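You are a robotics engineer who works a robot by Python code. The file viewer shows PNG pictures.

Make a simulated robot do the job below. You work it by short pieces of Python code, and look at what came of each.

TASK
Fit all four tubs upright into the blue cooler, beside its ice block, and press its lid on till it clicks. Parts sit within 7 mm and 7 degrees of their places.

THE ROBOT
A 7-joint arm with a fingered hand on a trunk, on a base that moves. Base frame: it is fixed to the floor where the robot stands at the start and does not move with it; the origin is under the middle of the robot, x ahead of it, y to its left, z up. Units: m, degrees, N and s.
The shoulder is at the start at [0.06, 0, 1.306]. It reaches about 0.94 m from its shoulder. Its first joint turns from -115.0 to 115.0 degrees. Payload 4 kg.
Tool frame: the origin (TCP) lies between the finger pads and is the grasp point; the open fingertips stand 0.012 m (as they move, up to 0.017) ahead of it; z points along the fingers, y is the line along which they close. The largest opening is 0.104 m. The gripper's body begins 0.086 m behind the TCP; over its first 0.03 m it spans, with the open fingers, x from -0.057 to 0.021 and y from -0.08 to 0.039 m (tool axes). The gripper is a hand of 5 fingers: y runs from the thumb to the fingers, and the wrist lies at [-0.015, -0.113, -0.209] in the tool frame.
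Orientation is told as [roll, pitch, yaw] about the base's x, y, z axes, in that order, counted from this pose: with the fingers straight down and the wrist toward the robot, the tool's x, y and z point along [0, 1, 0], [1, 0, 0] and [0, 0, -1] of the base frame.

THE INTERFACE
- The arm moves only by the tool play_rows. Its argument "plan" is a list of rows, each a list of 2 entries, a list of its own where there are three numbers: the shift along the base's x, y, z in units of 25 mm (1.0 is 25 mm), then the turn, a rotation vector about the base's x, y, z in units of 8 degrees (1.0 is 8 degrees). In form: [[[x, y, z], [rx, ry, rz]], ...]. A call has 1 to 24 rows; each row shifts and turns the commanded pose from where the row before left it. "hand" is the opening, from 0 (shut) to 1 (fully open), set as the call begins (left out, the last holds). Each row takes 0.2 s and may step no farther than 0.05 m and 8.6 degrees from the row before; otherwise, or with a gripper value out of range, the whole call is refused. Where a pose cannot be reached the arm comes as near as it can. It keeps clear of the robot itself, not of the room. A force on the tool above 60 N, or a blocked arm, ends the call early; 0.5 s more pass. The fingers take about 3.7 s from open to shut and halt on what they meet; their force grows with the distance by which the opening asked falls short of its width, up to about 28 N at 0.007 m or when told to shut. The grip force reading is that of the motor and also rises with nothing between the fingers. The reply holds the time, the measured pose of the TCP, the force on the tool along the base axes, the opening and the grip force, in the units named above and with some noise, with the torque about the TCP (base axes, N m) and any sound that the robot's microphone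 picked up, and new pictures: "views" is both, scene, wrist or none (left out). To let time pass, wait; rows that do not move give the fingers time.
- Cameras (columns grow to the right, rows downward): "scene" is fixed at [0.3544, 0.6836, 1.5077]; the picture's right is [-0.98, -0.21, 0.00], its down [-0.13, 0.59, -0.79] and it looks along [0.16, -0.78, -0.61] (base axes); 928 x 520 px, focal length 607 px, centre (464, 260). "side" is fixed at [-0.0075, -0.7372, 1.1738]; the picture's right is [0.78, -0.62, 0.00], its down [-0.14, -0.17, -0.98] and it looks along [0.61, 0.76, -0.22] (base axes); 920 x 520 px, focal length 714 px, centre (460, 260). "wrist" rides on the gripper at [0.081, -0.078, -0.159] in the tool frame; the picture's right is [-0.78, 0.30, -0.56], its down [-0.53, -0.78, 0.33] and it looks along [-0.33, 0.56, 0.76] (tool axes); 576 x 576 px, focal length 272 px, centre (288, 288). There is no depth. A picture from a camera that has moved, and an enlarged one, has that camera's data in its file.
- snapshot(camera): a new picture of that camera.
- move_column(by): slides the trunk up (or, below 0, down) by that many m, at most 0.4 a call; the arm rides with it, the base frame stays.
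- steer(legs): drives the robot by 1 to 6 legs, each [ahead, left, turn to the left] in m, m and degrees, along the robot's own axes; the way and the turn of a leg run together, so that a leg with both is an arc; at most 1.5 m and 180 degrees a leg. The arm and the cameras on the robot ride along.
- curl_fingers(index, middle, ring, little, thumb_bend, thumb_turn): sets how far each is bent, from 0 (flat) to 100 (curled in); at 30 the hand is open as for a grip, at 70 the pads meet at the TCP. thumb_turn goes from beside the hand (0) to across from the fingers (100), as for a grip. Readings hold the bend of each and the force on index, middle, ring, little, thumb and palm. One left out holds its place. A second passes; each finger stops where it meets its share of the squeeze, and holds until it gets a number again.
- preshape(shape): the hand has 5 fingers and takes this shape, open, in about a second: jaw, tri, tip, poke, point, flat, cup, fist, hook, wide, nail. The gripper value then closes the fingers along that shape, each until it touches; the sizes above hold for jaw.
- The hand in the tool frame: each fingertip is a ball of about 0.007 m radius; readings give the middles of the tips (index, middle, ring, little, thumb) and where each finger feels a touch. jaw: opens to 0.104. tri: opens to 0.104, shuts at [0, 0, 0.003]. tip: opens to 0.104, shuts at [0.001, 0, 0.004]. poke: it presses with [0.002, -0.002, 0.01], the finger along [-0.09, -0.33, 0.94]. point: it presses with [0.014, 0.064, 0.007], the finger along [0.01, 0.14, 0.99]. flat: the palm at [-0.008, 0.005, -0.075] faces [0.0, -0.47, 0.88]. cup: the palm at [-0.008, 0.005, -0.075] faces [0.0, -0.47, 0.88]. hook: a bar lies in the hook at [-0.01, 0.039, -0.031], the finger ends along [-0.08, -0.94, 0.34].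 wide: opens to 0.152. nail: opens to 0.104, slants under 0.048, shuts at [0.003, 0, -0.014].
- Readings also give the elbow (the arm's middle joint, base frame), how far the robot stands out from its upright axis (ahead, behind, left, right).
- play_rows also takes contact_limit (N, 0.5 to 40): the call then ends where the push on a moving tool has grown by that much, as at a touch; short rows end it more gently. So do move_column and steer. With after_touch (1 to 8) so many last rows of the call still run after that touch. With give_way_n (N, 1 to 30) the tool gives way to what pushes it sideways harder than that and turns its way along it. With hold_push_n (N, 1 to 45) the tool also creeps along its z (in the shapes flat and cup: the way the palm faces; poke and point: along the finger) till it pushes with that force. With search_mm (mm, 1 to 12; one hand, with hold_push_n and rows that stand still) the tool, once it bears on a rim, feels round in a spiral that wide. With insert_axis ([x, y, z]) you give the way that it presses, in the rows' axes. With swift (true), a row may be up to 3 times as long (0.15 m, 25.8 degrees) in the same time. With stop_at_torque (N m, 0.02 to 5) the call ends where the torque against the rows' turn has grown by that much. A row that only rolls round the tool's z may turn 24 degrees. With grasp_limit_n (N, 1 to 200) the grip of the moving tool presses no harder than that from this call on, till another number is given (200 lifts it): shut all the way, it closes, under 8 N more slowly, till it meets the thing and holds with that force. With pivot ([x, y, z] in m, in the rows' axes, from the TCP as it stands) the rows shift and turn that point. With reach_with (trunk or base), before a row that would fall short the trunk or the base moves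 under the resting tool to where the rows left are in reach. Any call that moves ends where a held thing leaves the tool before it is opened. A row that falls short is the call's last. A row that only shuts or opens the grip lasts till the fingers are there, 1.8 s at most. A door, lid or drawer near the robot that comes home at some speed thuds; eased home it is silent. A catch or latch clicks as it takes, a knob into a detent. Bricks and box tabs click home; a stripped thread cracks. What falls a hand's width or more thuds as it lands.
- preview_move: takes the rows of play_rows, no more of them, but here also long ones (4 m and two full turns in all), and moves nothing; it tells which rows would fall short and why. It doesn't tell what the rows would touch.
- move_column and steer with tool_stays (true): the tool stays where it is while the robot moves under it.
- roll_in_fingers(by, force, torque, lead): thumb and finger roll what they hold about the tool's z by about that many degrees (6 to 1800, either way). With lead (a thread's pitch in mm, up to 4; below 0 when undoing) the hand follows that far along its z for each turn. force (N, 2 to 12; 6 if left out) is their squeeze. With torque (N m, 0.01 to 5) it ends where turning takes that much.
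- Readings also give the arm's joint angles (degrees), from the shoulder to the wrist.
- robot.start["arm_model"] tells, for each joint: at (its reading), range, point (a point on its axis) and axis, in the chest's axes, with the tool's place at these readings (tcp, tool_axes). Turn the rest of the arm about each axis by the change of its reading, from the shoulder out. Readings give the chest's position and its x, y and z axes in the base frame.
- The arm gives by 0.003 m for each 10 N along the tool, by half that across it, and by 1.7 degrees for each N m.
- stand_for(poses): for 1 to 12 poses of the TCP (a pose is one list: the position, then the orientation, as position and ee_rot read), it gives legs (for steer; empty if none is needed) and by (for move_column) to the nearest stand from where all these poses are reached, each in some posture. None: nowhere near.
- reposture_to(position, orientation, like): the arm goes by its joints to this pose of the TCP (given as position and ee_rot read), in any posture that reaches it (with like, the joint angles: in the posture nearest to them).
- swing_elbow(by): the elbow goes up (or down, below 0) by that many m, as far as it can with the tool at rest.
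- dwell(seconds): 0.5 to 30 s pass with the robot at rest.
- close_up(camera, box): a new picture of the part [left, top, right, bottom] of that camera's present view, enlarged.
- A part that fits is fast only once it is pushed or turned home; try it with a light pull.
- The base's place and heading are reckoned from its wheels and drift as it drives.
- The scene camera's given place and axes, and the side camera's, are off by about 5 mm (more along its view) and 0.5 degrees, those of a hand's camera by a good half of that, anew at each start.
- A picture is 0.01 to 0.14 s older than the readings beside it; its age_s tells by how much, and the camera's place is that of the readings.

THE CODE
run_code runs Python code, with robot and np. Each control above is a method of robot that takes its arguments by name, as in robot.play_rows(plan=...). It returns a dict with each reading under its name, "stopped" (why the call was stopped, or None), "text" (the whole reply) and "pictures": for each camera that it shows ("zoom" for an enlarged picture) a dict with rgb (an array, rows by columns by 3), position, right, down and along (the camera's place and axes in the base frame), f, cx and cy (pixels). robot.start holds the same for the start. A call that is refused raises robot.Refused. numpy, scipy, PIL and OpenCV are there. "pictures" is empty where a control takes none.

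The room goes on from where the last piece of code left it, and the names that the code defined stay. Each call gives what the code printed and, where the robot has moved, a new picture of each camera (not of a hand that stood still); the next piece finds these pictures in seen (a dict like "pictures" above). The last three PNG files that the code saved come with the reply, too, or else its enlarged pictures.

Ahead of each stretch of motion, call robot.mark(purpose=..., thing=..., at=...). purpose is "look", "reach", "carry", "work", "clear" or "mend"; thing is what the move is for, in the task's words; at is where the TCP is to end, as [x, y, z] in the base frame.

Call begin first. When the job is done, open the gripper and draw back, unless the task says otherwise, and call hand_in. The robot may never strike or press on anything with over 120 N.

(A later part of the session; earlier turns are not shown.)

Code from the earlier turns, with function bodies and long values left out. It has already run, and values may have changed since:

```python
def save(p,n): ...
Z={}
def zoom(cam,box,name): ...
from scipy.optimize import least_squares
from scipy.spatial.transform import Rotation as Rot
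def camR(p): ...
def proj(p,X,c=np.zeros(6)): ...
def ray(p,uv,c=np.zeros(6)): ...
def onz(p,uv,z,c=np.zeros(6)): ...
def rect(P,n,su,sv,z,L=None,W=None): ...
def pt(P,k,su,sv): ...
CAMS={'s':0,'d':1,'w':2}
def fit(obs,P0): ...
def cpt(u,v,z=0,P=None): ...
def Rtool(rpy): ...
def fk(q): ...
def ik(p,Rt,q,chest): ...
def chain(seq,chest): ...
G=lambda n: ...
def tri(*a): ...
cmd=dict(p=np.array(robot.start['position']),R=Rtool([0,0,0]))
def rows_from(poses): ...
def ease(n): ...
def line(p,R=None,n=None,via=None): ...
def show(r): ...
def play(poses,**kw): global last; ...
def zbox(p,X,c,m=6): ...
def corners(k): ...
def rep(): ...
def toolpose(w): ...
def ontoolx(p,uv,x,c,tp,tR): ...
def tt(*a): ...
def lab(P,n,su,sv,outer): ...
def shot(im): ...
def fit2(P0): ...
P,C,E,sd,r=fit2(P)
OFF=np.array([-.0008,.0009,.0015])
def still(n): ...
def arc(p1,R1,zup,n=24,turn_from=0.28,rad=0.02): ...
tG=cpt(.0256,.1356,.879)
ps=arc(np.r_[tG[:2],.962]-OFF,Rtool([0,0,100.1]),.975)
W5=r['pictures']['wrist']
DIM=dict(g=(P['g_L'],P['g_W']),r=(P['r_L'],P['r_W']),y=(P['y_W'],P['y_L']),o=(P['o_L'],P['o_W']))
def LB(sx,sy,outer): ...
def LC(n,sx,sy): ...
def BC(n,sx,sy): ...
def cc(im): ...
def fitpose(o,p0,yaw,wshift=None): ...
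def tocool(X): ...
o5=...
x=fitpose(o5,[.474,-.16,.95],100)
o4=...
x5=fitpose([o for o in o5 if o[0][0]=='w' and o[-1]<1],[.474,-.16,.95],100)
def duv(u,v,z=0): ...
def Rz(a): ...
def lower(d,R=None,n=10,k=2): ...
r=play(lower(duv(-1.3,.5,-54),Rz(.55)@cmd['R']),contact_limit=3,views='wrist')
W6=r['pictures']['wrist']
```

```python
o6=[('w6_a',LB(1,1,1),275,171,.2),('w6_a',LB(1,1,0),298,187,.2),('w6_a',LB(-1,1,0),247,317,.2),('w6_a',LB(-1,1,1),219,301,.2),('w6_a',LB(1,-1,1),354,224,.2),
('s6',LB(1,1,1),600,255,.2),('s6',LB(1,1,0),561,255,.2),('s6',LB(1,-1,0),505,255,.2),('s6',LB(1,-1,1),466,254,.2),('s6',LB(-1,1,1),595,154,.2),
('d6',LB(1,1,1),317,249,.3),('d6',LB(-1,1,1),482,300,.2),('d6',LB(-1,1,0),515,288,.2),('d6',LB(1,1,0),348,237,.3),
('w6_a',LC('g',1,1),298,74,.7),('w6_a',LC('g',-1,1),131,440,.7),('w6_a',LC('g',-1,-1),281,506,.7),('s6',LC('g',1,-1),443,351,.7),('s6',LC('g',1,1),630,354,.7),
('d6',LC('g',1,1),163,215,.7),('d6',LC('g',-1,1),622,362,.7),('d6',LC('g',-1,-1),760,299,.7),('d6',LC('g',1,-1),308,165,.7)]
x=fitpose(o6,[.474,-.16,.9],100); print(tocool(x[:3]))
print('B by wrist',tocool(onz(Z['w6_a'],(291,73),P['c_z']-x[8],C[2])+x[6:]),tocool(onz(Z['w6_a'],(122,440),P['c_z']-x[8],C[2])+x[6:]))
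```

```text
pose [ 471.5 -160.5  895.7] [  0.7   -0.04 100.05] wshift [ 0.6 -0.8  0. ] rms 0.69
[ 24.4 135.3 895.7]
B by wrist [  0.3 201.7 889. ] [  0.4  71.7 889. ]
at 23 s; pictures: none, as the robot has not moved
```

```python
r=play(lower(duv(.9,.3,-31),n=9),contact_limit=3,views='wrist'); W7=r['pictures']['wrist']; print(toolpose(W7)[0])
zoom('wrist',[150,230,400,480],'w7_a')
zoom('scene',[440,215,540,295],'s7')
```

```text
cmd [ 0.4726 -0.1598  0.8787]
stopped stopped in row 9: the force on the tool changed by as much as was asked; the commanded pose now lies on the row's line, as far along as the tool got
time_s 26.0
position [0.4726, -0.1598, 0.8787]
ee_rot [0.0, -0.2, 100.6]
force [-0.7, -1.0, -0.9]
ft_torque [-0.01, 0.02, -0.03]
opening 0.0294
grip_force 17.6
finger forces [16.8, 0.0, 0.0, 0.0, 17.3, 0.0]
fingertips [[0.0013, 0.021, 0.0037], [-0.0091, -0.0019, -0.0579], [-0.0255, -0.0041, -0.0651], [-0.0369, -0.0047, -0.0707], [0.0003, -0.0233, 0.0026]]
joint angles [45.9, 79.7, 23.8, 72.2, 1.7, 57.4, -137.2]
chest position [0.003, -0.001, 1.307]
touch [[0.0019, 0.0179, 0.0041], None, None, None, [-0.0004, -0.0181, 0.003]]
joints allow a turn about the tool's z of [150.0, -90.0]
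stopped in row 9 the force on the tool changed by as much as was asked; the commanded pose now lies on the row's line, as far along as the tool got
[ 0.47448734 -0.1603857   0.87845754]
w7_a (576, 576, 3) {'position': array([ 0.4095, -0.2526,  1.0372]), 'right': array([0.7092, 0.4326, 0.5567]), 'down': array([ 0.6684, -0.6638, -0.3357]), 'along': array([ 0.2243,  0.6101, -0.7599]), 'f': 627.8, 'cx': 318.0, 'cy': 133.6, 'age_s': 0.027}
s7 (520, 928, 3) {'position': array([0.3544, 0.6836, 1.5077]), 'right': array([-0.9784, -0.2067,  0.    ]), 'down': array([-0.1256,  0.5945, -0.7943]), 'along': array([ 0.1642, -0.7771, -0.6076]), 'f': 3945.8, 'cx': 295.0, 'cy': 292.5, 'age_s': 0.081}
at 26 s; pictures: scene, wrist, side, w7_a.png, s7.png
```

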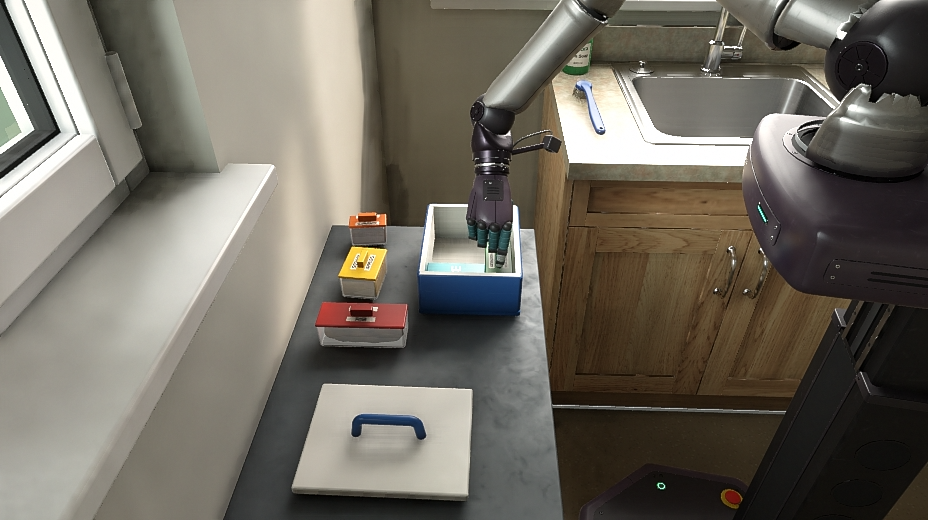

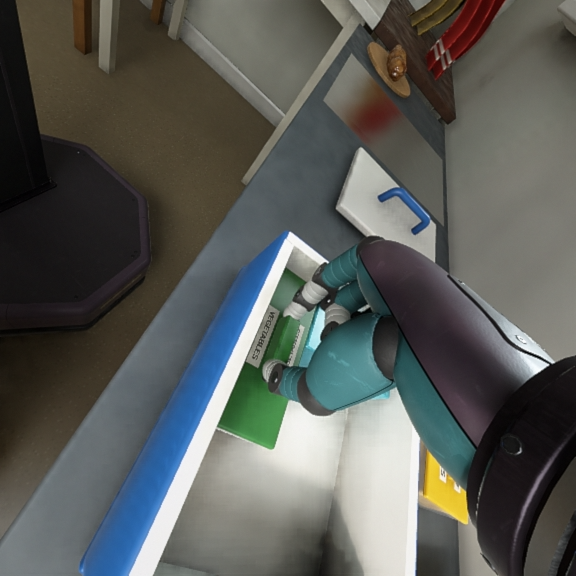

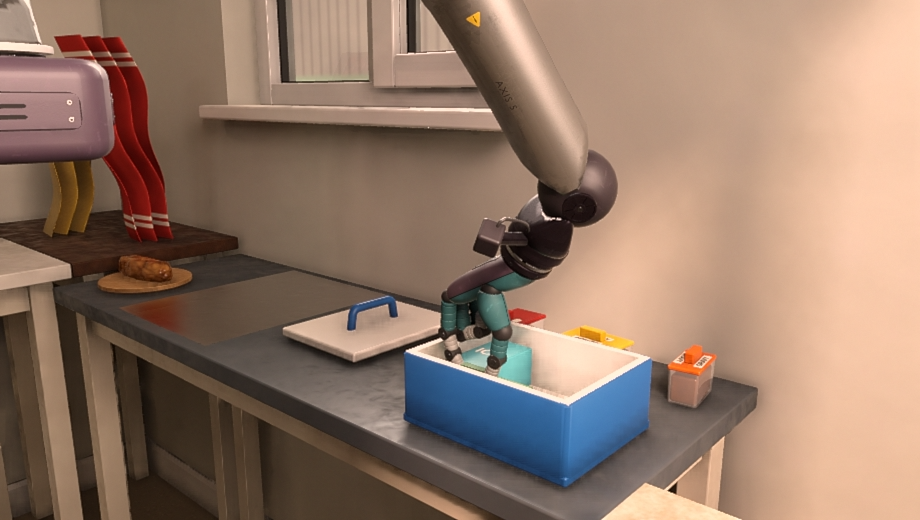

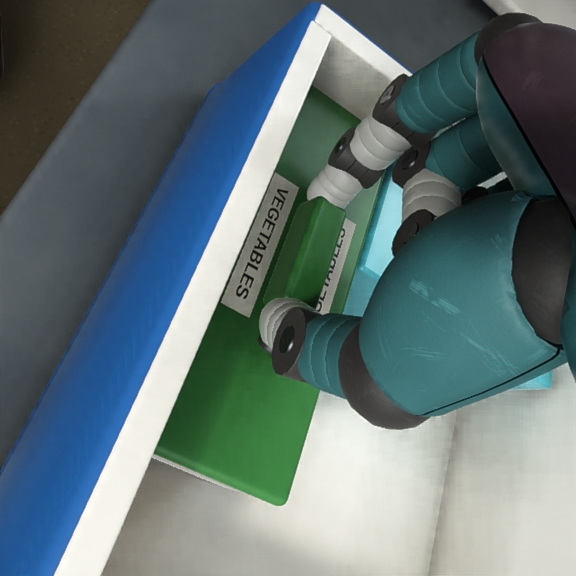

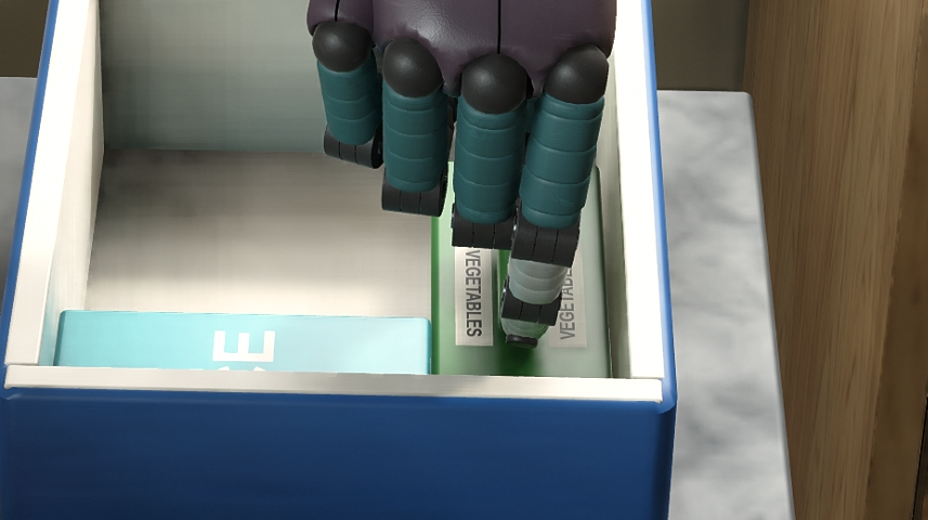

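```python
o7=[('w7_a',LB(1,1,1),276,173,.3),('w7_a',LB(1,1,0),299,187,.2),('w7_a',LB(-1,1,0),249,317,.2),('w7_a',LB(-1,1,1),220,302,.2),('w7_a',LB(1,-1,1),355,223,.2),
('s7',LB(1,1,1),586,347,.2),('s7',LB(1,1,0),548,347,.3),('s7',LB(1,-1,0),493,346,.2),('s7',LB(1,-1,1),456,346,.2),('w7_a',LC('g',-1,-1),285,508,.7)]
x=fitpose(o7,[.474,-.16,.87],100); print(tocool(x[:3]))
print('B by wrist',tocool(onz(Z['w7_a'],(332,35),P['c_z']-x[8],C[2])+x[6:]),tocool(onz(Z['w7_a'],(154,456),P['c_z']-x[8],C[2])+x[6:]))
for uv in [(586,347),(456,346)]: print(tocool(onz(Z['s7'],uv,.8665,C[0])))
```

```text
pose [ 474.2 -160.3  865. ] [  0.31  -0.7  100.79] wshift [-0.4  0.1 -0.3] rms 0.69
[ 27.1 135.1 865. ]
B by wrist [ -0.1 199.9 889. ] [  0.8  68.  889. ]
[  9.5 159.3 866.5]
[ 44.  160.  866.5]
at 26 s; pictures: none, as the robot has not moved
```

```python
r=play(line(cmd['p']+duv(-1.4,.4,0),Rz(-.5)@cmd['R'],n=2))
robot.mark(purpose='clear',thing='green vegetables tub',at=[.473,-.16,.93])
r=play(still(3)+line(cmd['p']+[0,0,.05],n=5),hand=0.48)
robot.mark(purpose='reach',thing='yellow apples tub',at=[float(P['y_x']),float(P['y_y']),.863])
p_before=np.array(r['position'])
r=robot.steer(legs=[[.12,0,0]]); show(r); print(r['robot x, y, heading'])
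cmd['p']=np.array(r['position']); cmd['R']=Rtool(r['ee_rot'])
W8=robot.snapshot(camera='wrist')['pictures']['wrist']; print(toolpose(W8)[0])
zoom('wrist',[0,120,330,450],'w8_a')
zoom('wrist',[250,330,496,576],'w8_b')
zoom('scene',[410,195,540,290],'s8')
```

```text
cmd [ 0.4712 -0.1597  0.8787]
stopped None
time_s 26.9
position [0.4718, -0.1587, 0.8784]
ee_rot [0.1, -0.3, 100.0]
force [0.6, -0.4, -0.3]
ft_torque [0.0, -0.03, 0.01]
opening 0.0295
grip_force 17.9
finger forces [17.0, 0.0, 0.1, 0.0, 17.4, 0.1]
fingertips [[0.0013, 0.021, 0.0037], [-0.0091, -0.0019, -0.0579], [-0.0255, -0.0041, -0.0651], [-0.0369, -0.0047, -0.0707], [0.0003, -0.0233, 0.0026]]
joint angles [46.1, 79.6, 23.9, 72.6, 1.9, 57.1, -137.0]
chest position [0.0031, -0.0009, 1.307]
touch [[0.0011, 0.0183, 0.0048], None, None, None, [0.0, -0.0182, 0.0026]]
joints allow a turn about the tool's z of [150.0, -90.0]
cmd [ 0.4712 -0.1597  0.9287]
stopped None
time_s 29.8
position [0.4724, -0.1586, 0.9283]
ee_rot [0.0, -0.3, 100.0]
force [-0.2, 1.3, 0.0]
ft_torque [0.02, -0.04, -0.01]
opening 0.0498
grip_force 0.0
finger forces [0.0, 0.1, 0.0, 0.0, 0.0, 0.1]
fingertips [[0.0001, 0.0321, 0.0039], [-0.0087, -0.004, -0.0471], [-0.0252, -0.0067, -0.0555], [-0.0357, -0.008, -0.0625], [0.0004, -0.0328, 0.0024]]
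joint angles [47.3, 72.7, 25.2, 77.5, 2.4, 58.7, -135.2]
chest position [0.0028, -0.0009, 1.307]
joints allow a turn about the tool's z of [290.0, -100.0]
stopped None
time_s 31.4
position [0.5888, -0.1578, 0.9276]
ee_rot [0.1, -0.4, 99.9]
force [0.5, 0.3, 0.1]
ft_torque [0.01, 0.0, 0.0]
opening 0.0498
grip_force 0.1
finger forces [0.0, 0.1, 0.1, 0.1, 0.0, 0.0]
fingertips [[0.0001, 0.0321, 0.0039], [-0.0087, -0.004, -0.0471], [-0.0252, -0.0067, -0.0555], [-0.0357, -0.008, -0.0625], [0.0004, -0.0328, 0.0024]]
joint angles [47.3, 72.7, 25.1, 77.5, 2.4, 58.9, -135.2]
chest position [0.1198, -0.0005, 1.308]
[0.1166, -0.0007, 0.2]
[ 0.58805378 -0.15881688  0.92758189]
w8_a (576, 576, 3) {'position': array([ 0.5224, -0.2506,  1.0863]), 'right': array([0.7142, 0.4249, 0.5562]), 'down': array([ 0.6614, -0.6699, -0.3375]), 'along': array([ 0.2291,  0.6089, -0.7594]), 'f': 475.6, 'cx': 502.7, 'cy': 293.2, 'age_s': 0.025}
w8_b (576, 576, 3) {'position': array([ 0.5224, -0.2506,  1.0863]), 'right': array([0.7142, 0.4249, 0.5562]), 'down': array([ 0.6614, -0.6699, -0.3375]), 'along': array([ 0.2291,  0.6089, -0.7594]), 'f': 638.1, 'cx': 89.0, 'cy': -98.3, 'age_s': 0.025}
s8 (520, 928, 3) {'position': array([0.3544, 0.6836, 1.5077]), 'right': array([-0.9784, -0.2067,  0.    ]), 'down': array([-0.1256,  0.5945, -0.7943]), 'along': array([ 0.1642, -0.7771, -0.6076]), 'f': 3322.8, 'cx': 403.8, 'cy': 355.8, 'age_s': 0.079}
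at 31 s; pictures: scene, wrist, side, w8_a.png, w8_b.png, s8.png
```

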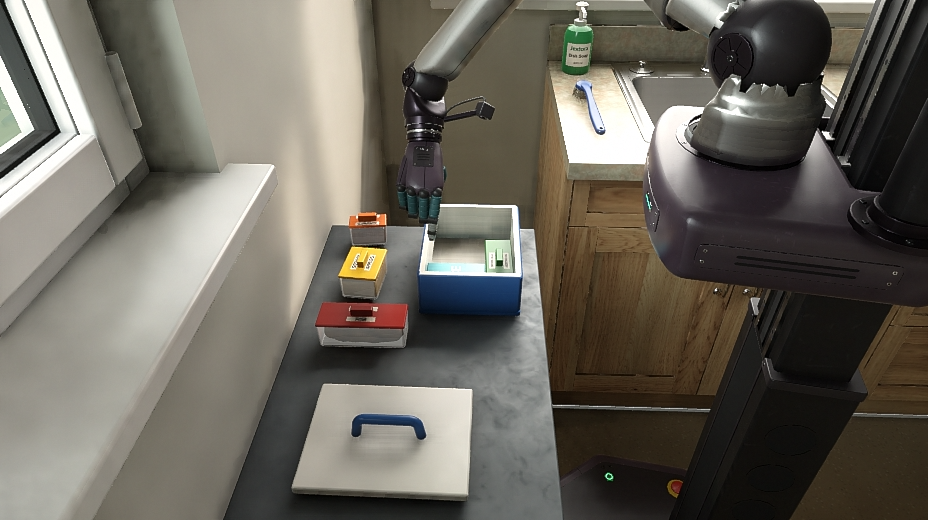

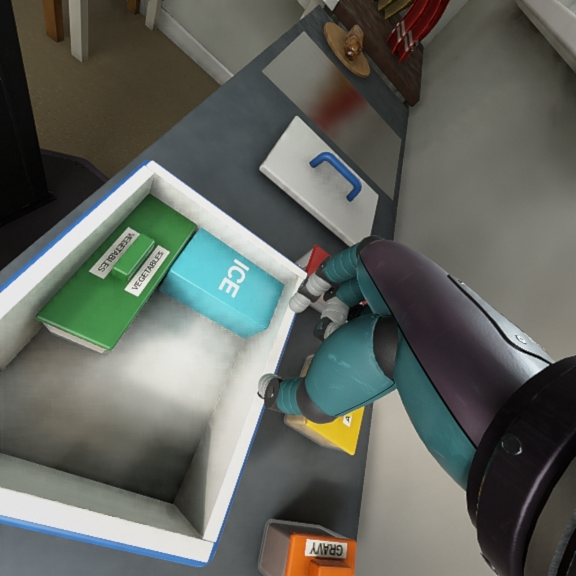

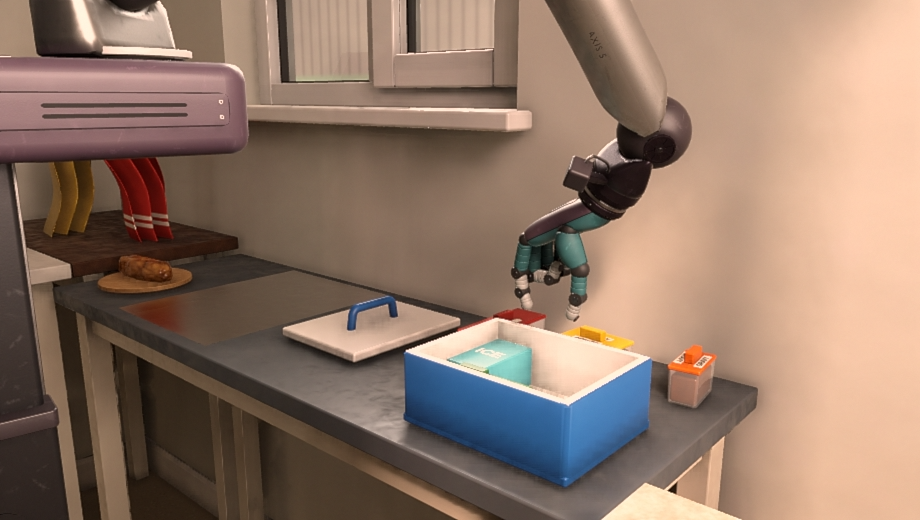

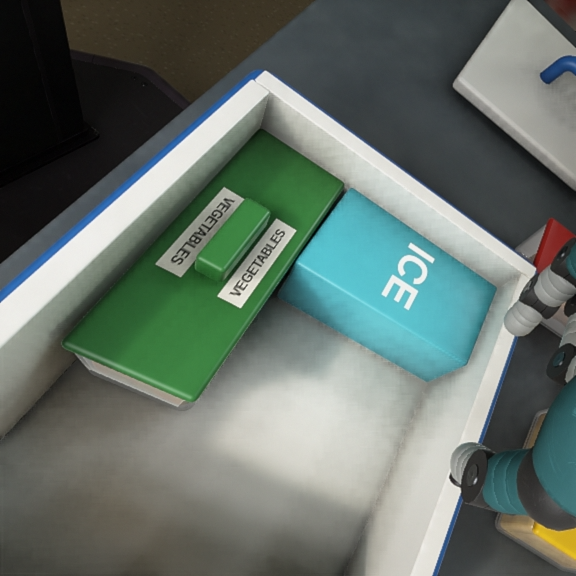

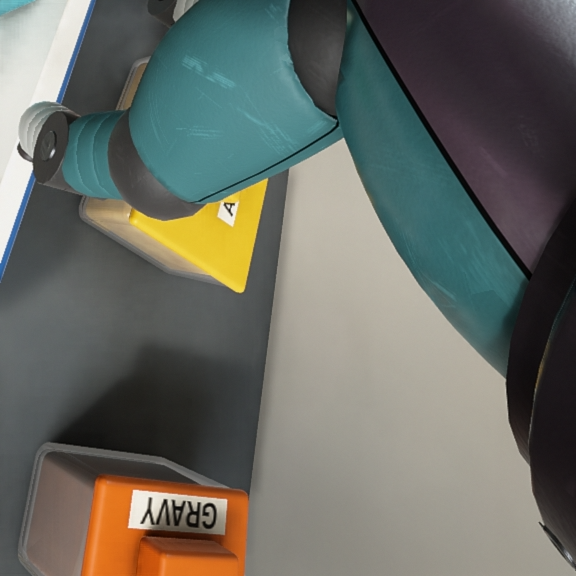

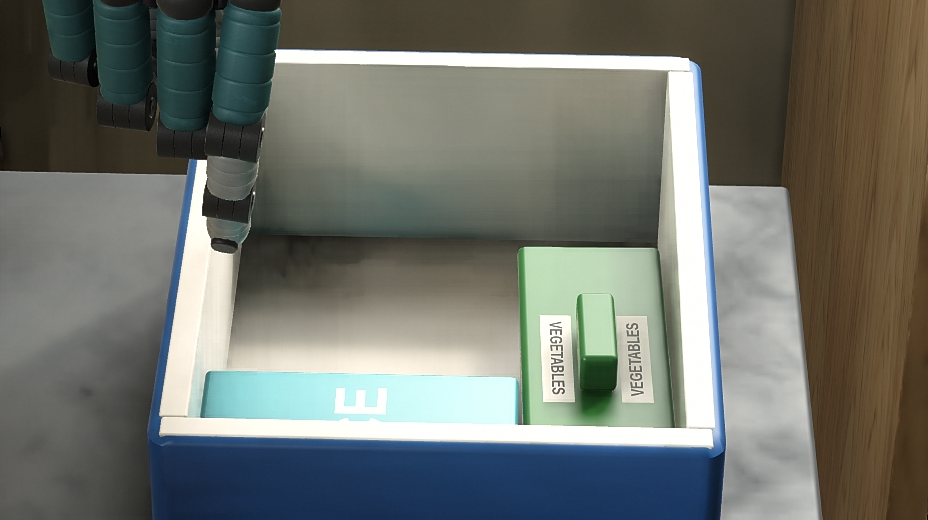

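```python
def locate(o,zs=.0007):
    # shift of wrist view (true = read + shift) from known world points
    def res(x):
        r=[]
        for p,X,u,v,s in o:
            p=Z[p] if isinstance(p,str) else p
            Y=p['position']+Rz(-x[3])@(np.array(X)-x[:3]-p['position']); d=np.linalg.norm(Y-p['position'])
            r+=list((proj(p,Y,C[2])[0]-[u,v])/max(.8,s*.001*p['f']/d))
        return np.r_[r,x[2]/zs,x[3]/.3]
    s=least_squares(res,np.zeros(4),loss='soft_l1',x_scale='jac'); print('drift',(s.x[:3]*1000).round(1),s.x[3].round(2),s.fun.round(1)); return s.x
o8=[('w8_a',LB(1,1,1),226,187,.2),('w8_a',LB(-1,1,1),155,264,.2),('w8_a',LB(-1,1,0),180,277,.2),('w8_a',LB(1,-1,0),278,218,.2),('w8_a',LB(1,-1,1),297,230,.2),('w8_a',LB(-1,-1,1),240,308,.2),('w8_a',LB(-1,-1,0),217,296,.2),
('s8',LB(1,1,1),654,403,.2),('s8',LB(1,1,0),622,403,.2),('s8',LB(-1,1,1),647,316,.2),('s8',LB(1,-1,0),574,402,.2),('s8',LB(1,-1,1),542,402,.2),('s8',LB(-1,-1,1),540,315,.2),('s8',LB(-1,-1,0),571,316,.2)]
dr=locate([('w8_a',pt(P,'c',-1,1),269,93,.4),('w8_a',pt(P,'c',1,1),519,269,.6),(W8,pt(P,'c',1,-1),201,539,.4),(W8,pt(P,'cf',1,-1),173,502,1),('w8_a',pt(P,'i',-1,1),349,187,.6),('w8_a',pt(P,'i',1,1),497,288,.6),('w8_a',pt(P,'i',1,-1),466,367,.6),('w8_b',pt(P,'y',1,-1),243,295,.6),('w8_b',pt(P,'y',-1,-1),130,223,.6),('w8_b',pt(P,'o',-1,1),100,478,.8),('w8_b',pt(P,'o',1,1),249,491,.8),('w8_a',pt(P,'l',-1,-1),453,83,1)])
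x=fitpose(o8,[.474,-.16,.87],100,dr[:3]); print(tocool(x[:3])); XG=x
print([tocool(onz(Z['w8_a'],uv,.8645-x[8],C[2])+x[6:]) for uv in [(62,342),(194,399),(262,127),(345,183)]])
```

```text
drift [2.3 1.  0.8] -0.11 [-0.6 -0.3  0.8  3.8  0.3 -0.7 -0.9  2.5  1.1  1.5 -1.5  0.5 -0.8 -1.6
  0.3 -2.7  1.1 -2.1 -0.1  0.6 -0.3  2.2  2.4 -5.   1.2 -0.4]
pose [ 472.8 -158.7  866.2] [ -0.21  -0.14 101.14] wshift [2.2 1.2 0.6] rms 0.46
[ 26.  136.9 866.2]
[array([  4.3,  73.4, 864.5]), array([ 50.5,  74.7, 864.5]), array([  1. , 200.4, 864.5]), array([ 47.4, 201.1, 864.5])]
at 31 s; pictures: none, as the robot has not moved
```

```python
DR=np.array([.0023,.0011,.0003])
ps=line(np.array([P['y_x'],P['y_y'],.885])-DR,Rtool([0,0,94.8]),n=9,via=np.array([.70,-.127,.93]))
print(robot.preview_move(plan=rows_from(ps))['text'])
r=play(ps,views='wrist'); W9=r['pictures']['wrist']; print(toolpose(W9)[0])
zoom('wrist',[170,265,350,445],'w9_a')
zoom('scene',[325,215,405,305],'s9')
zoom('side',[545,290,650,360],'d9')
```

```text
every row is in reach
fingertips at the last pose, as now bent (base frame): [[0.708, -0.093, 0.88], [0.72, -0.128, 0.931], [0.736, -0.129, 0.94], [0.747, -0.129, 0.946], [0.713, -0.158, 0.881]]
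cmd [ 0.7107 -0.1246  0.8847]
stopped None
time_s 33.7
position [0.7106, -0.125, 0.8852]
ee_rot [0.1, 0.1, 94.9]
force [-0.2, -0.3, 0.5]
ft_torque [-0.01, -0.03, -0.01]
opening 0.0498
grip_force 0.1
finger forces [0.1, 0.0, 0.0, 0.0, 0.0, 0.0]
fingertips [[0.0001, 0.0321, 0.0039], [-0.0087, -0.004, -0.0471], [-0.0252, -0.0067, -0.0555], [-0.0357, -0.008, -0.0625], [0.0004, -0.0328, 0.0024]]
joint angles [33.9, 87.8, 26.3, 48.1, 4.6, 66.1, -125.3]
chest position [0.1201, -0.0002, 1.308]
joints allow a turn about the tool's z of [330.0, -70.0]
[ 0.71071172 -0.12321024  0.88527616]
w9_a (576, 576, 3) {'position': array([ 0.6368, -0.2081,  1.0442]), 'right': array([0.748 , 0.3621, 0.5563]), 'down': array([ 0.5998, -0.7274, -0.333 ]), 'along': array([ 0.2841,  0.5828, -0.7613]), 'f': 872.0, 'cx': 377.6, 'cy': 73.6, 'age_s': 0.025}
s9 (520, 928, 3) {'position': array([0.3544, 0.6836, 1.5077]), 'right': array([-0.9784, -0.2067,  0.    ]), 'down': array([-0.1256,  0.5945, -0.7943]), 'along': array([ 0.1642, -0.7771, -0.6076]), 'f': 3507.4, 'cx': 1036.0, 'cy': 260.0, 'age_s': 0.112}
d9 (520, 920, 3) {'position': array([-0.0075, -0.7372,  1.1738]), 'right': array([ 0.783, -0.622,  0.   ]), 'down': array([-0.1359, -0.1711, -0.9758]), 'along': array([ 0.6069,  0.7641, -0.2185]), 'f': 5306.6, 'cx': -561.4, 'cy': -222.9, 'age_s': 0.072}
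at 34 s; pictures: scene, wrist, side, w9_a.png, s9.png, d9.png
```

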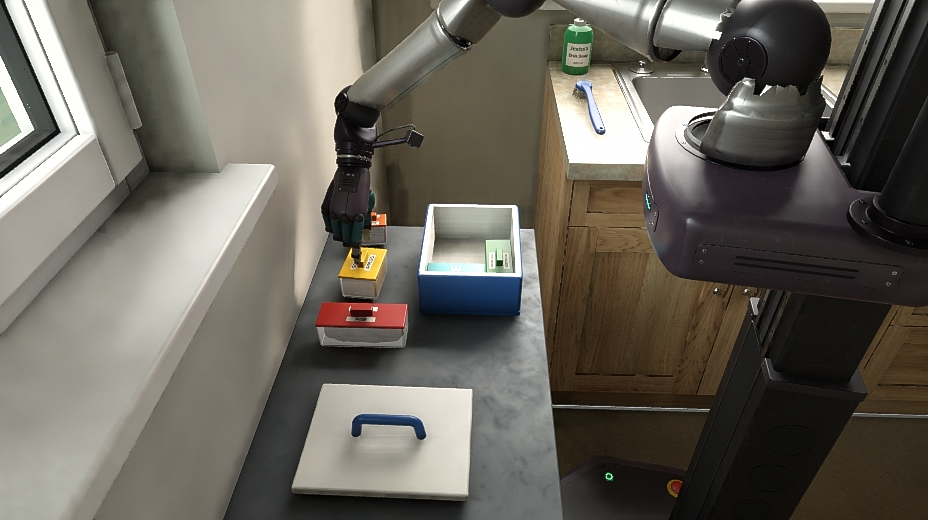

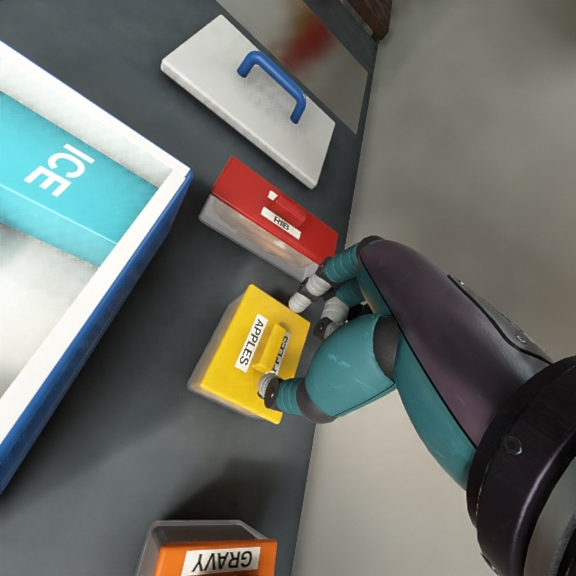

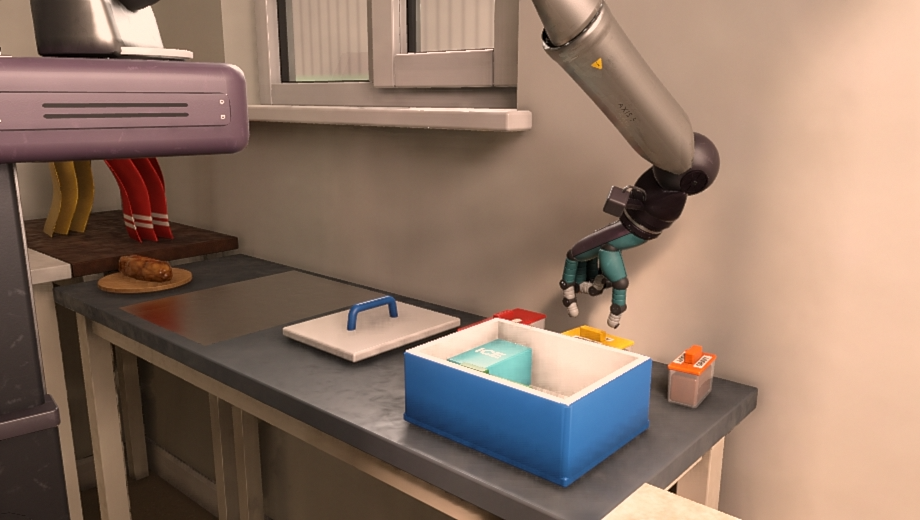

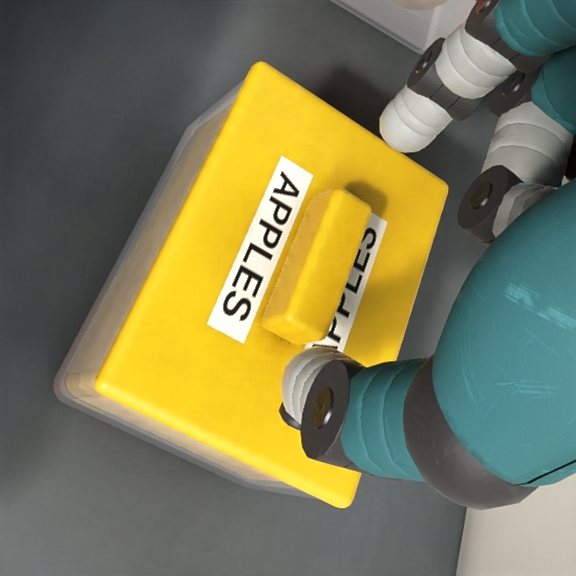

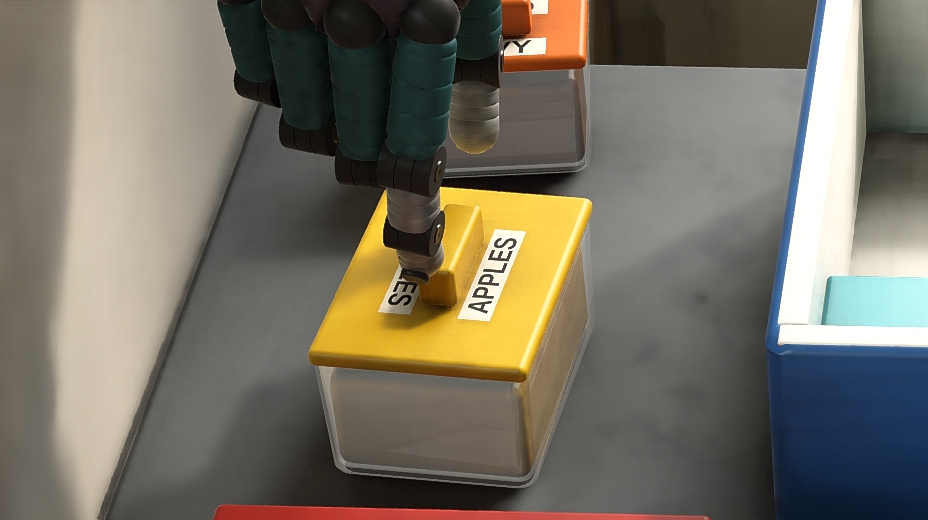

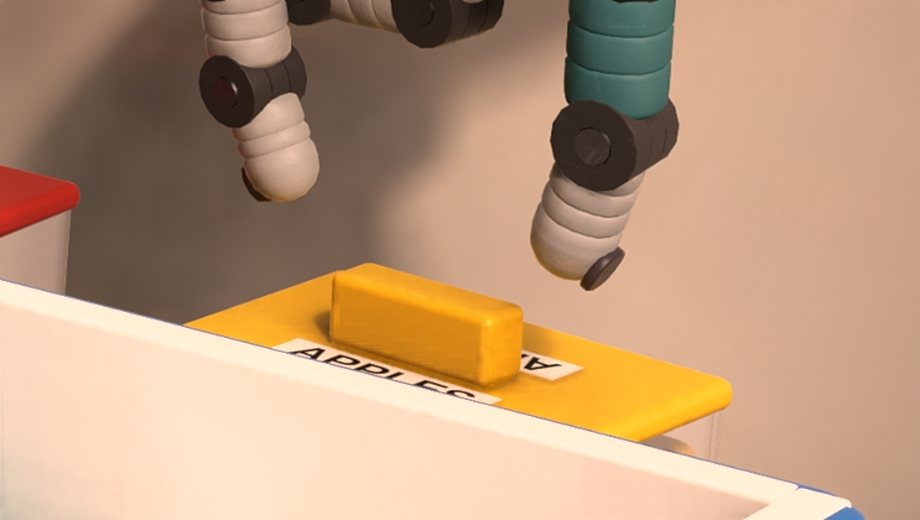

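```python
def flatpose(o,p0,yaw,W,z0=.851,zs=.0008):
    def res(x):
        r=[]
        for im,X,u,v,s in o:
            p=Z[im]; Y=x[:3]+Rz(x[3])@np.array(X); d=np.linalg.norm(Y-p['position'])
            r+=list((proj(p,Y,cc(im))[0]-[u,v])/max(1,s*.001*p['f']/d))
        return np.r_[r,(x[2]-z0)/zs]
    s=least_squares(res,np.r_[p0,yaw],loss='soft_l1',x_scale='jac'); tp,tR=toolpose(W)
    print('pose',(s.x[:3]*1000).round(1),s.x[3].round(2),'rel',((s.x[:3]-tp)*1000).round(1),'rms',np.sqrt(np.mean(s.fun**2)).round(2)); return s.x,s.x[:3]-tp
o9=[('w9_a',LB(1,1,1),282,155,.2),('w9_a',LB(1,1,0),313,175,.2),('w9_a',LB(-1,1,0),244,343,.2),('w9_a',LB(-1,1,1),207,324,.2),('w9_a',LB(1,-1,1),387,221,.2),('w9_a',LC('y',1,1),259,59,.7),('w9_a',LC('y',-1,1),94,389,.7),('w9_a',LC('y',-1,-1),348,511,.7),('w9_a',LC('y',1,-1),449,184,.7)]
x,rel=flatpose(o9,[.71,-.12,.85],95,W9)
tp,tR=toolpose(W9)
print('tips by fixed cams',tri((Z['d9'],(571,240),C[1]),(Z['s9'],(475,129),C[0]))-(tp+tR@[.0002,-.0328,.0025]),tri((Z['d9'],(285,169),C[1]),(Z['s9'],(420,256),C[0]))-(tp+tR@[0,.032,.004]))
```

```text
pose [ 712.4 -123.7  851.4] 94.82 rel [  1.7  -0.5 -33.9] rms 0.88
tips by fixed cams [ 0.00065521  0.00024238 -0.00036311] [ 0.00120216 -0.00050435 -0.00047399]
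at 34 s; pictures: none, as the robot has not moved
```

```python
r=play(lower(np.array([.002,.0001,-.0215]),n=5),contact_limit=4)
if not r['stopped']:
    r=play(still(2),hand=0,views='wrist'); W10=r['pictures']['wrist']; print(toolpose(W10)[0])
    zoom('wrist',[170,265,350,445],'w10_a')
    zoom('side',[545,290,650,360],'d10')
```

```text
cmd [ 0.7127 -0.1245  0.8632]
stopped None
time_s 35.1
position [0.7129, -0.1241, 0.8624]
ee_rot [0.0, 0.1, 94.9]
force [-0.4, 0.1, 0.3]
ft_torque [0.04, -0.02, -0.08]
opening 0.0498
grip_force 0.1
finger forces [0.0, 0.0, 0.0, 0.0, 0.0, 0.0]
fingertips [[0.0001, 0.0321, 0.0039], [-0.0087, -0.004, -0.0471], [-0.0252, -0.0067, -0.0555], [-0.0357, -0.008, -0.0625], [0.0004, -0.0328, 0.0024]]
joint angles [33.0, 91.4, 26.1, 43.9, 4.3, 66.6, -125.9]
chest position [0.1202, -0.0002, 1.308]
joints allow a turn about the tool's z of [280.0, -50.0]
cmd [ 0.7127 -0.1245  0.8632]
stopped None
time_s 36.9
position [0.7131, -0.1243, 0.8623]
ee_rot [0.0, 0.1, 94.9]
force [-0.6, 1.1, -0.6]
ft_torque [-0.02, 0.01, -0.06]
opening 0.0276
grip_force 17.9
finger forces [17.8, 0.0, 0.0, 0.1, 17.1, 0.0]
fingertips [[0.0006, 0.0211, 0.0048], [-0.0091, -0.0027, -0.0552], [-0.0234, -0.0073, -0.0624], [-0.036, -0.0078, -0.0682], [-0.0002, -0.0241, 0.0033]]
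joint angles [33.0, 91.4, 26.2, 43.8, 4.3, 66.6, -126.0]
chest position [0.1201, -0.0002, 1.308]
mean force [0.08, 0.42, 0.09]
touch [[-0.0002, 0.0174, 0.0042], None, None, None, [-0.0001, -0.0192, 0.0034]]
joints allow a turn about the tool's z of [280.0, -50.0]
[ 0.71311917 -0.12450981  0.86241305]
w10_a (576, 576, 3) {'position': array([ 0.639 , -0.2091,  1.0214]), 'right': array([0.7476, 0.3627, 0.5565]), 'down': array([ 0.5999, -0.7283, -0.3312]), 'along': array([ 0.2852,  0.5814, -0.762 ]), 'f': 872.0, 'cx': 377.6, 'cy': 73.6, 'age_s': 0.033}
d10 (520, 920, 3) {'position': array([-0.0075, -0.7372,  1.1738]), 'right': array([ 0.783, -0.622,  0.   ]), 'down': array([-0.1359, -0.1711, -0.9758]), 'along': array([ 0.6069,  0.7641, -0.2185]), 'f': 5306.6, 'cx': -561.4, 'cy': -222.9, 'age_s': 0.08}
at 37 s; pictures: scene, wrist, side, w10_a.png, d10.png
```

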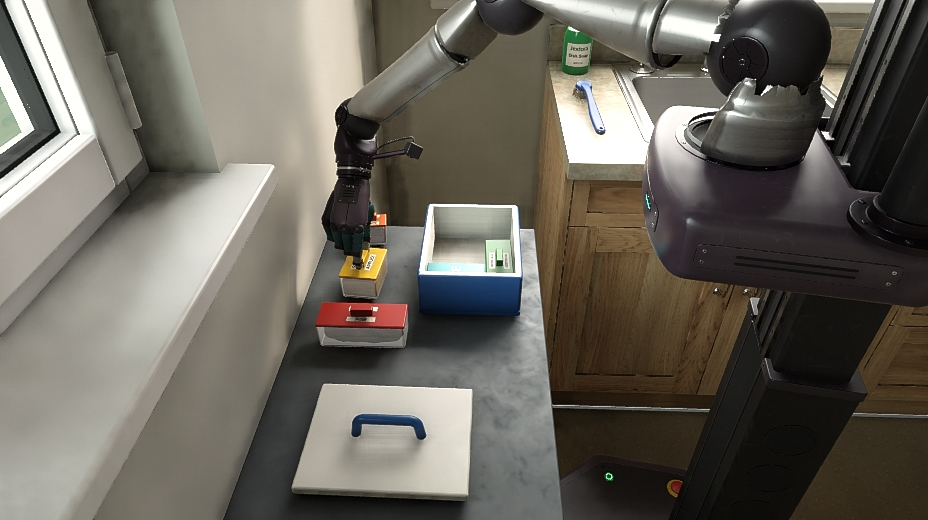

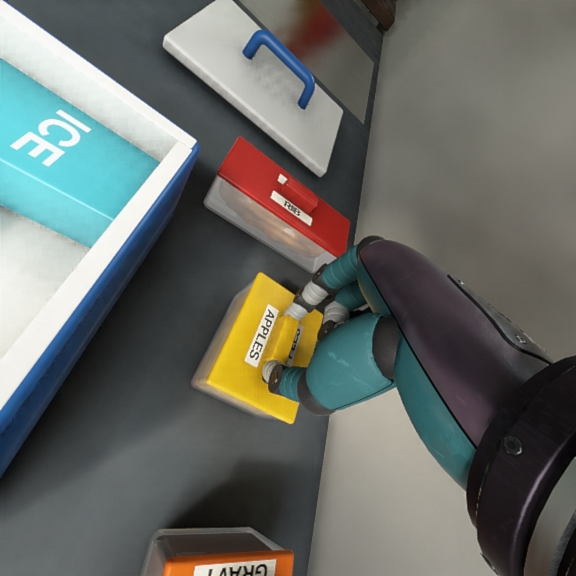

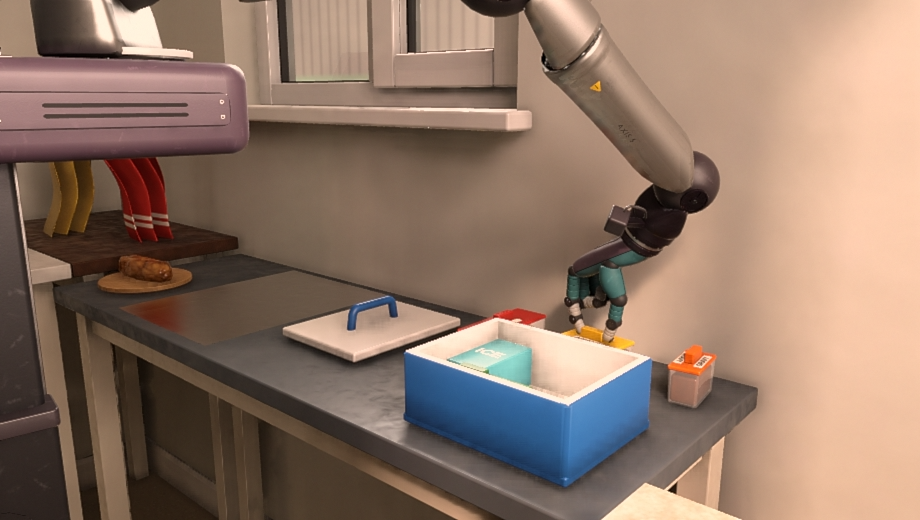

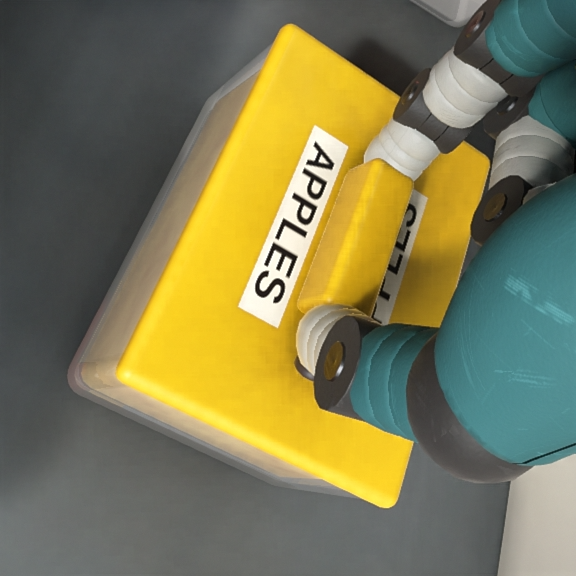

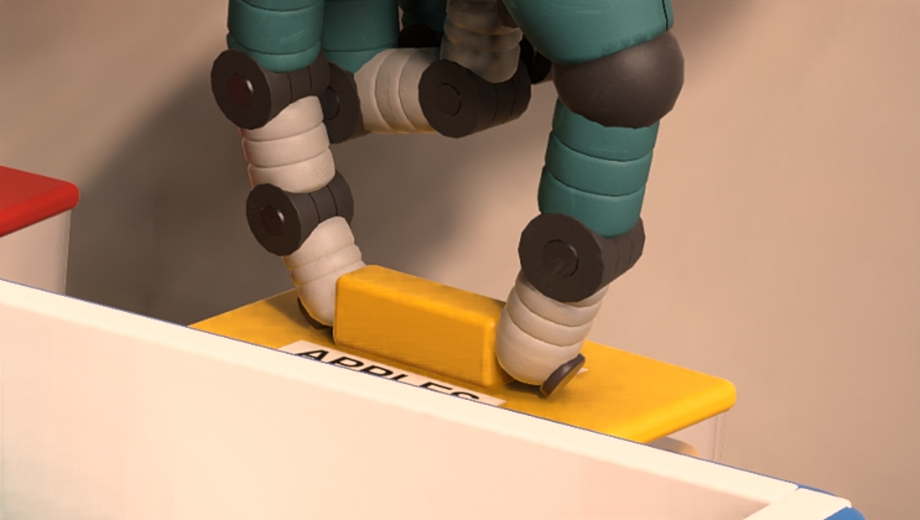

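```python
DR=np.array([.0015,.0007,.0003])
tY=cpt(.046,.036,.878)
robot.mark(purpose='carry',thing='yellow apples tub',at=list(map(float,tY)))
ps=arc(np.r_[tY[:2],.960]-DR+duv(1,-.7),Rtool([0,0,10.1]),.976,turn_from=.25)
print(robot.preview_move(plan=rows_from(ps))['text'])
r=play(ps,views='wrist'); W11=r['pictures']['wrist']; print(toolpose(W11)[0],tY)
zoom('wrist',[150,230,400,480],'w11_a')
zoom('scene',[440,150,540,250],'s11')
zoom('side',[480,290,660,420],'d11')
```

```text
every row is in reach
fingertips at the last pose, as now bent (base frame): [[0.53, -0.252, 0.955], [0.508, -0.265, 1.014], [0.507, -0.281, 1.022], [0.508, -0.293, 1.027], [0.486, -0.26, 0.956]]
cmd [ 0.5097 -0.2557  0.9597]
stopped None
time_s 42.6
position [0.5093, -0.2571, 0.9595]
ee_rot [0.3, 0.2, 10.1]
force [0.6, 0.2, -2.1]
ft_torque [-0.01, 0.01, -0.02]
opening 0.027
grip_force 17.9
finger forces [17.3, 0.0, 0.0, 0.0, 17.3, 0.0]
fingertips [[0.0019, 0.0211, 0.0054], [-0.0095, -0.0023, -0.0587], [-0.0253, -0.0042, -0.0641], [-0.0369, -0.0052, -0.0691], [0.001, -0.0244, 0.0037]]
joint angles [86.4, 65.2, 39.1, 112.0, 34.1, 2.1, -114.0]
chest position [0.1186, -0.0016, 1.3063]
touch [[0.0023, 0.0173, 0.0046], None, None, None, [0.0013, -0.0189, 0.0028]]
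joints allow a turn about the tool's z of [290.0, -180.0]
[ 0.51072969 -0.25707666  0.95851132] [ 0.51007626 -0.25453344  0.878     ]
w11_a (576, 576, 3) {'position': array([ 0.4203, -0.1919,  1.1182]), 'right': array([ 0.4329, -0.7132,  0.5512]), 'down': array([-0.6709, -0.6634, -0.3316]), 'along': array([ 0.6021, -0.2263, -0.7657]), 'f': 627.8, 'cx': 318.0, 'cy': 133.6, 'age_s': 0.042}
s11 (520, 928, 3) {'position': array([0.3544, 0.6836, 1.5077]), 'right': array([-0.9784, -0.2067,  0.    ]), 'down': array([-0.1256,  0.5945, -0.7943]), 'along': array([ 0.1642, -0.7771, -0.6076]), 'f': 3156.6, 'cx': 328.8, 'cy': 572.0, 'age_s': 0.095}
d11 (520, 920, 3) {'position': array([-0.0075, -0.7372,  1.1738]), 'right': array([ 0.783, -0.622,  0.   ]), 'down': array([-0.1359, -0.1711, -0.9758]), 'along': array([ 0.6069,  0.7641, -0.2185]), 'f': 2857.4, 'cx': 20.0, 'cy': -120.0, 'age_s': 0.122}
at 43 s; pictures: scene, wrist, side, w11_a.png, s11.png, d11.png
```

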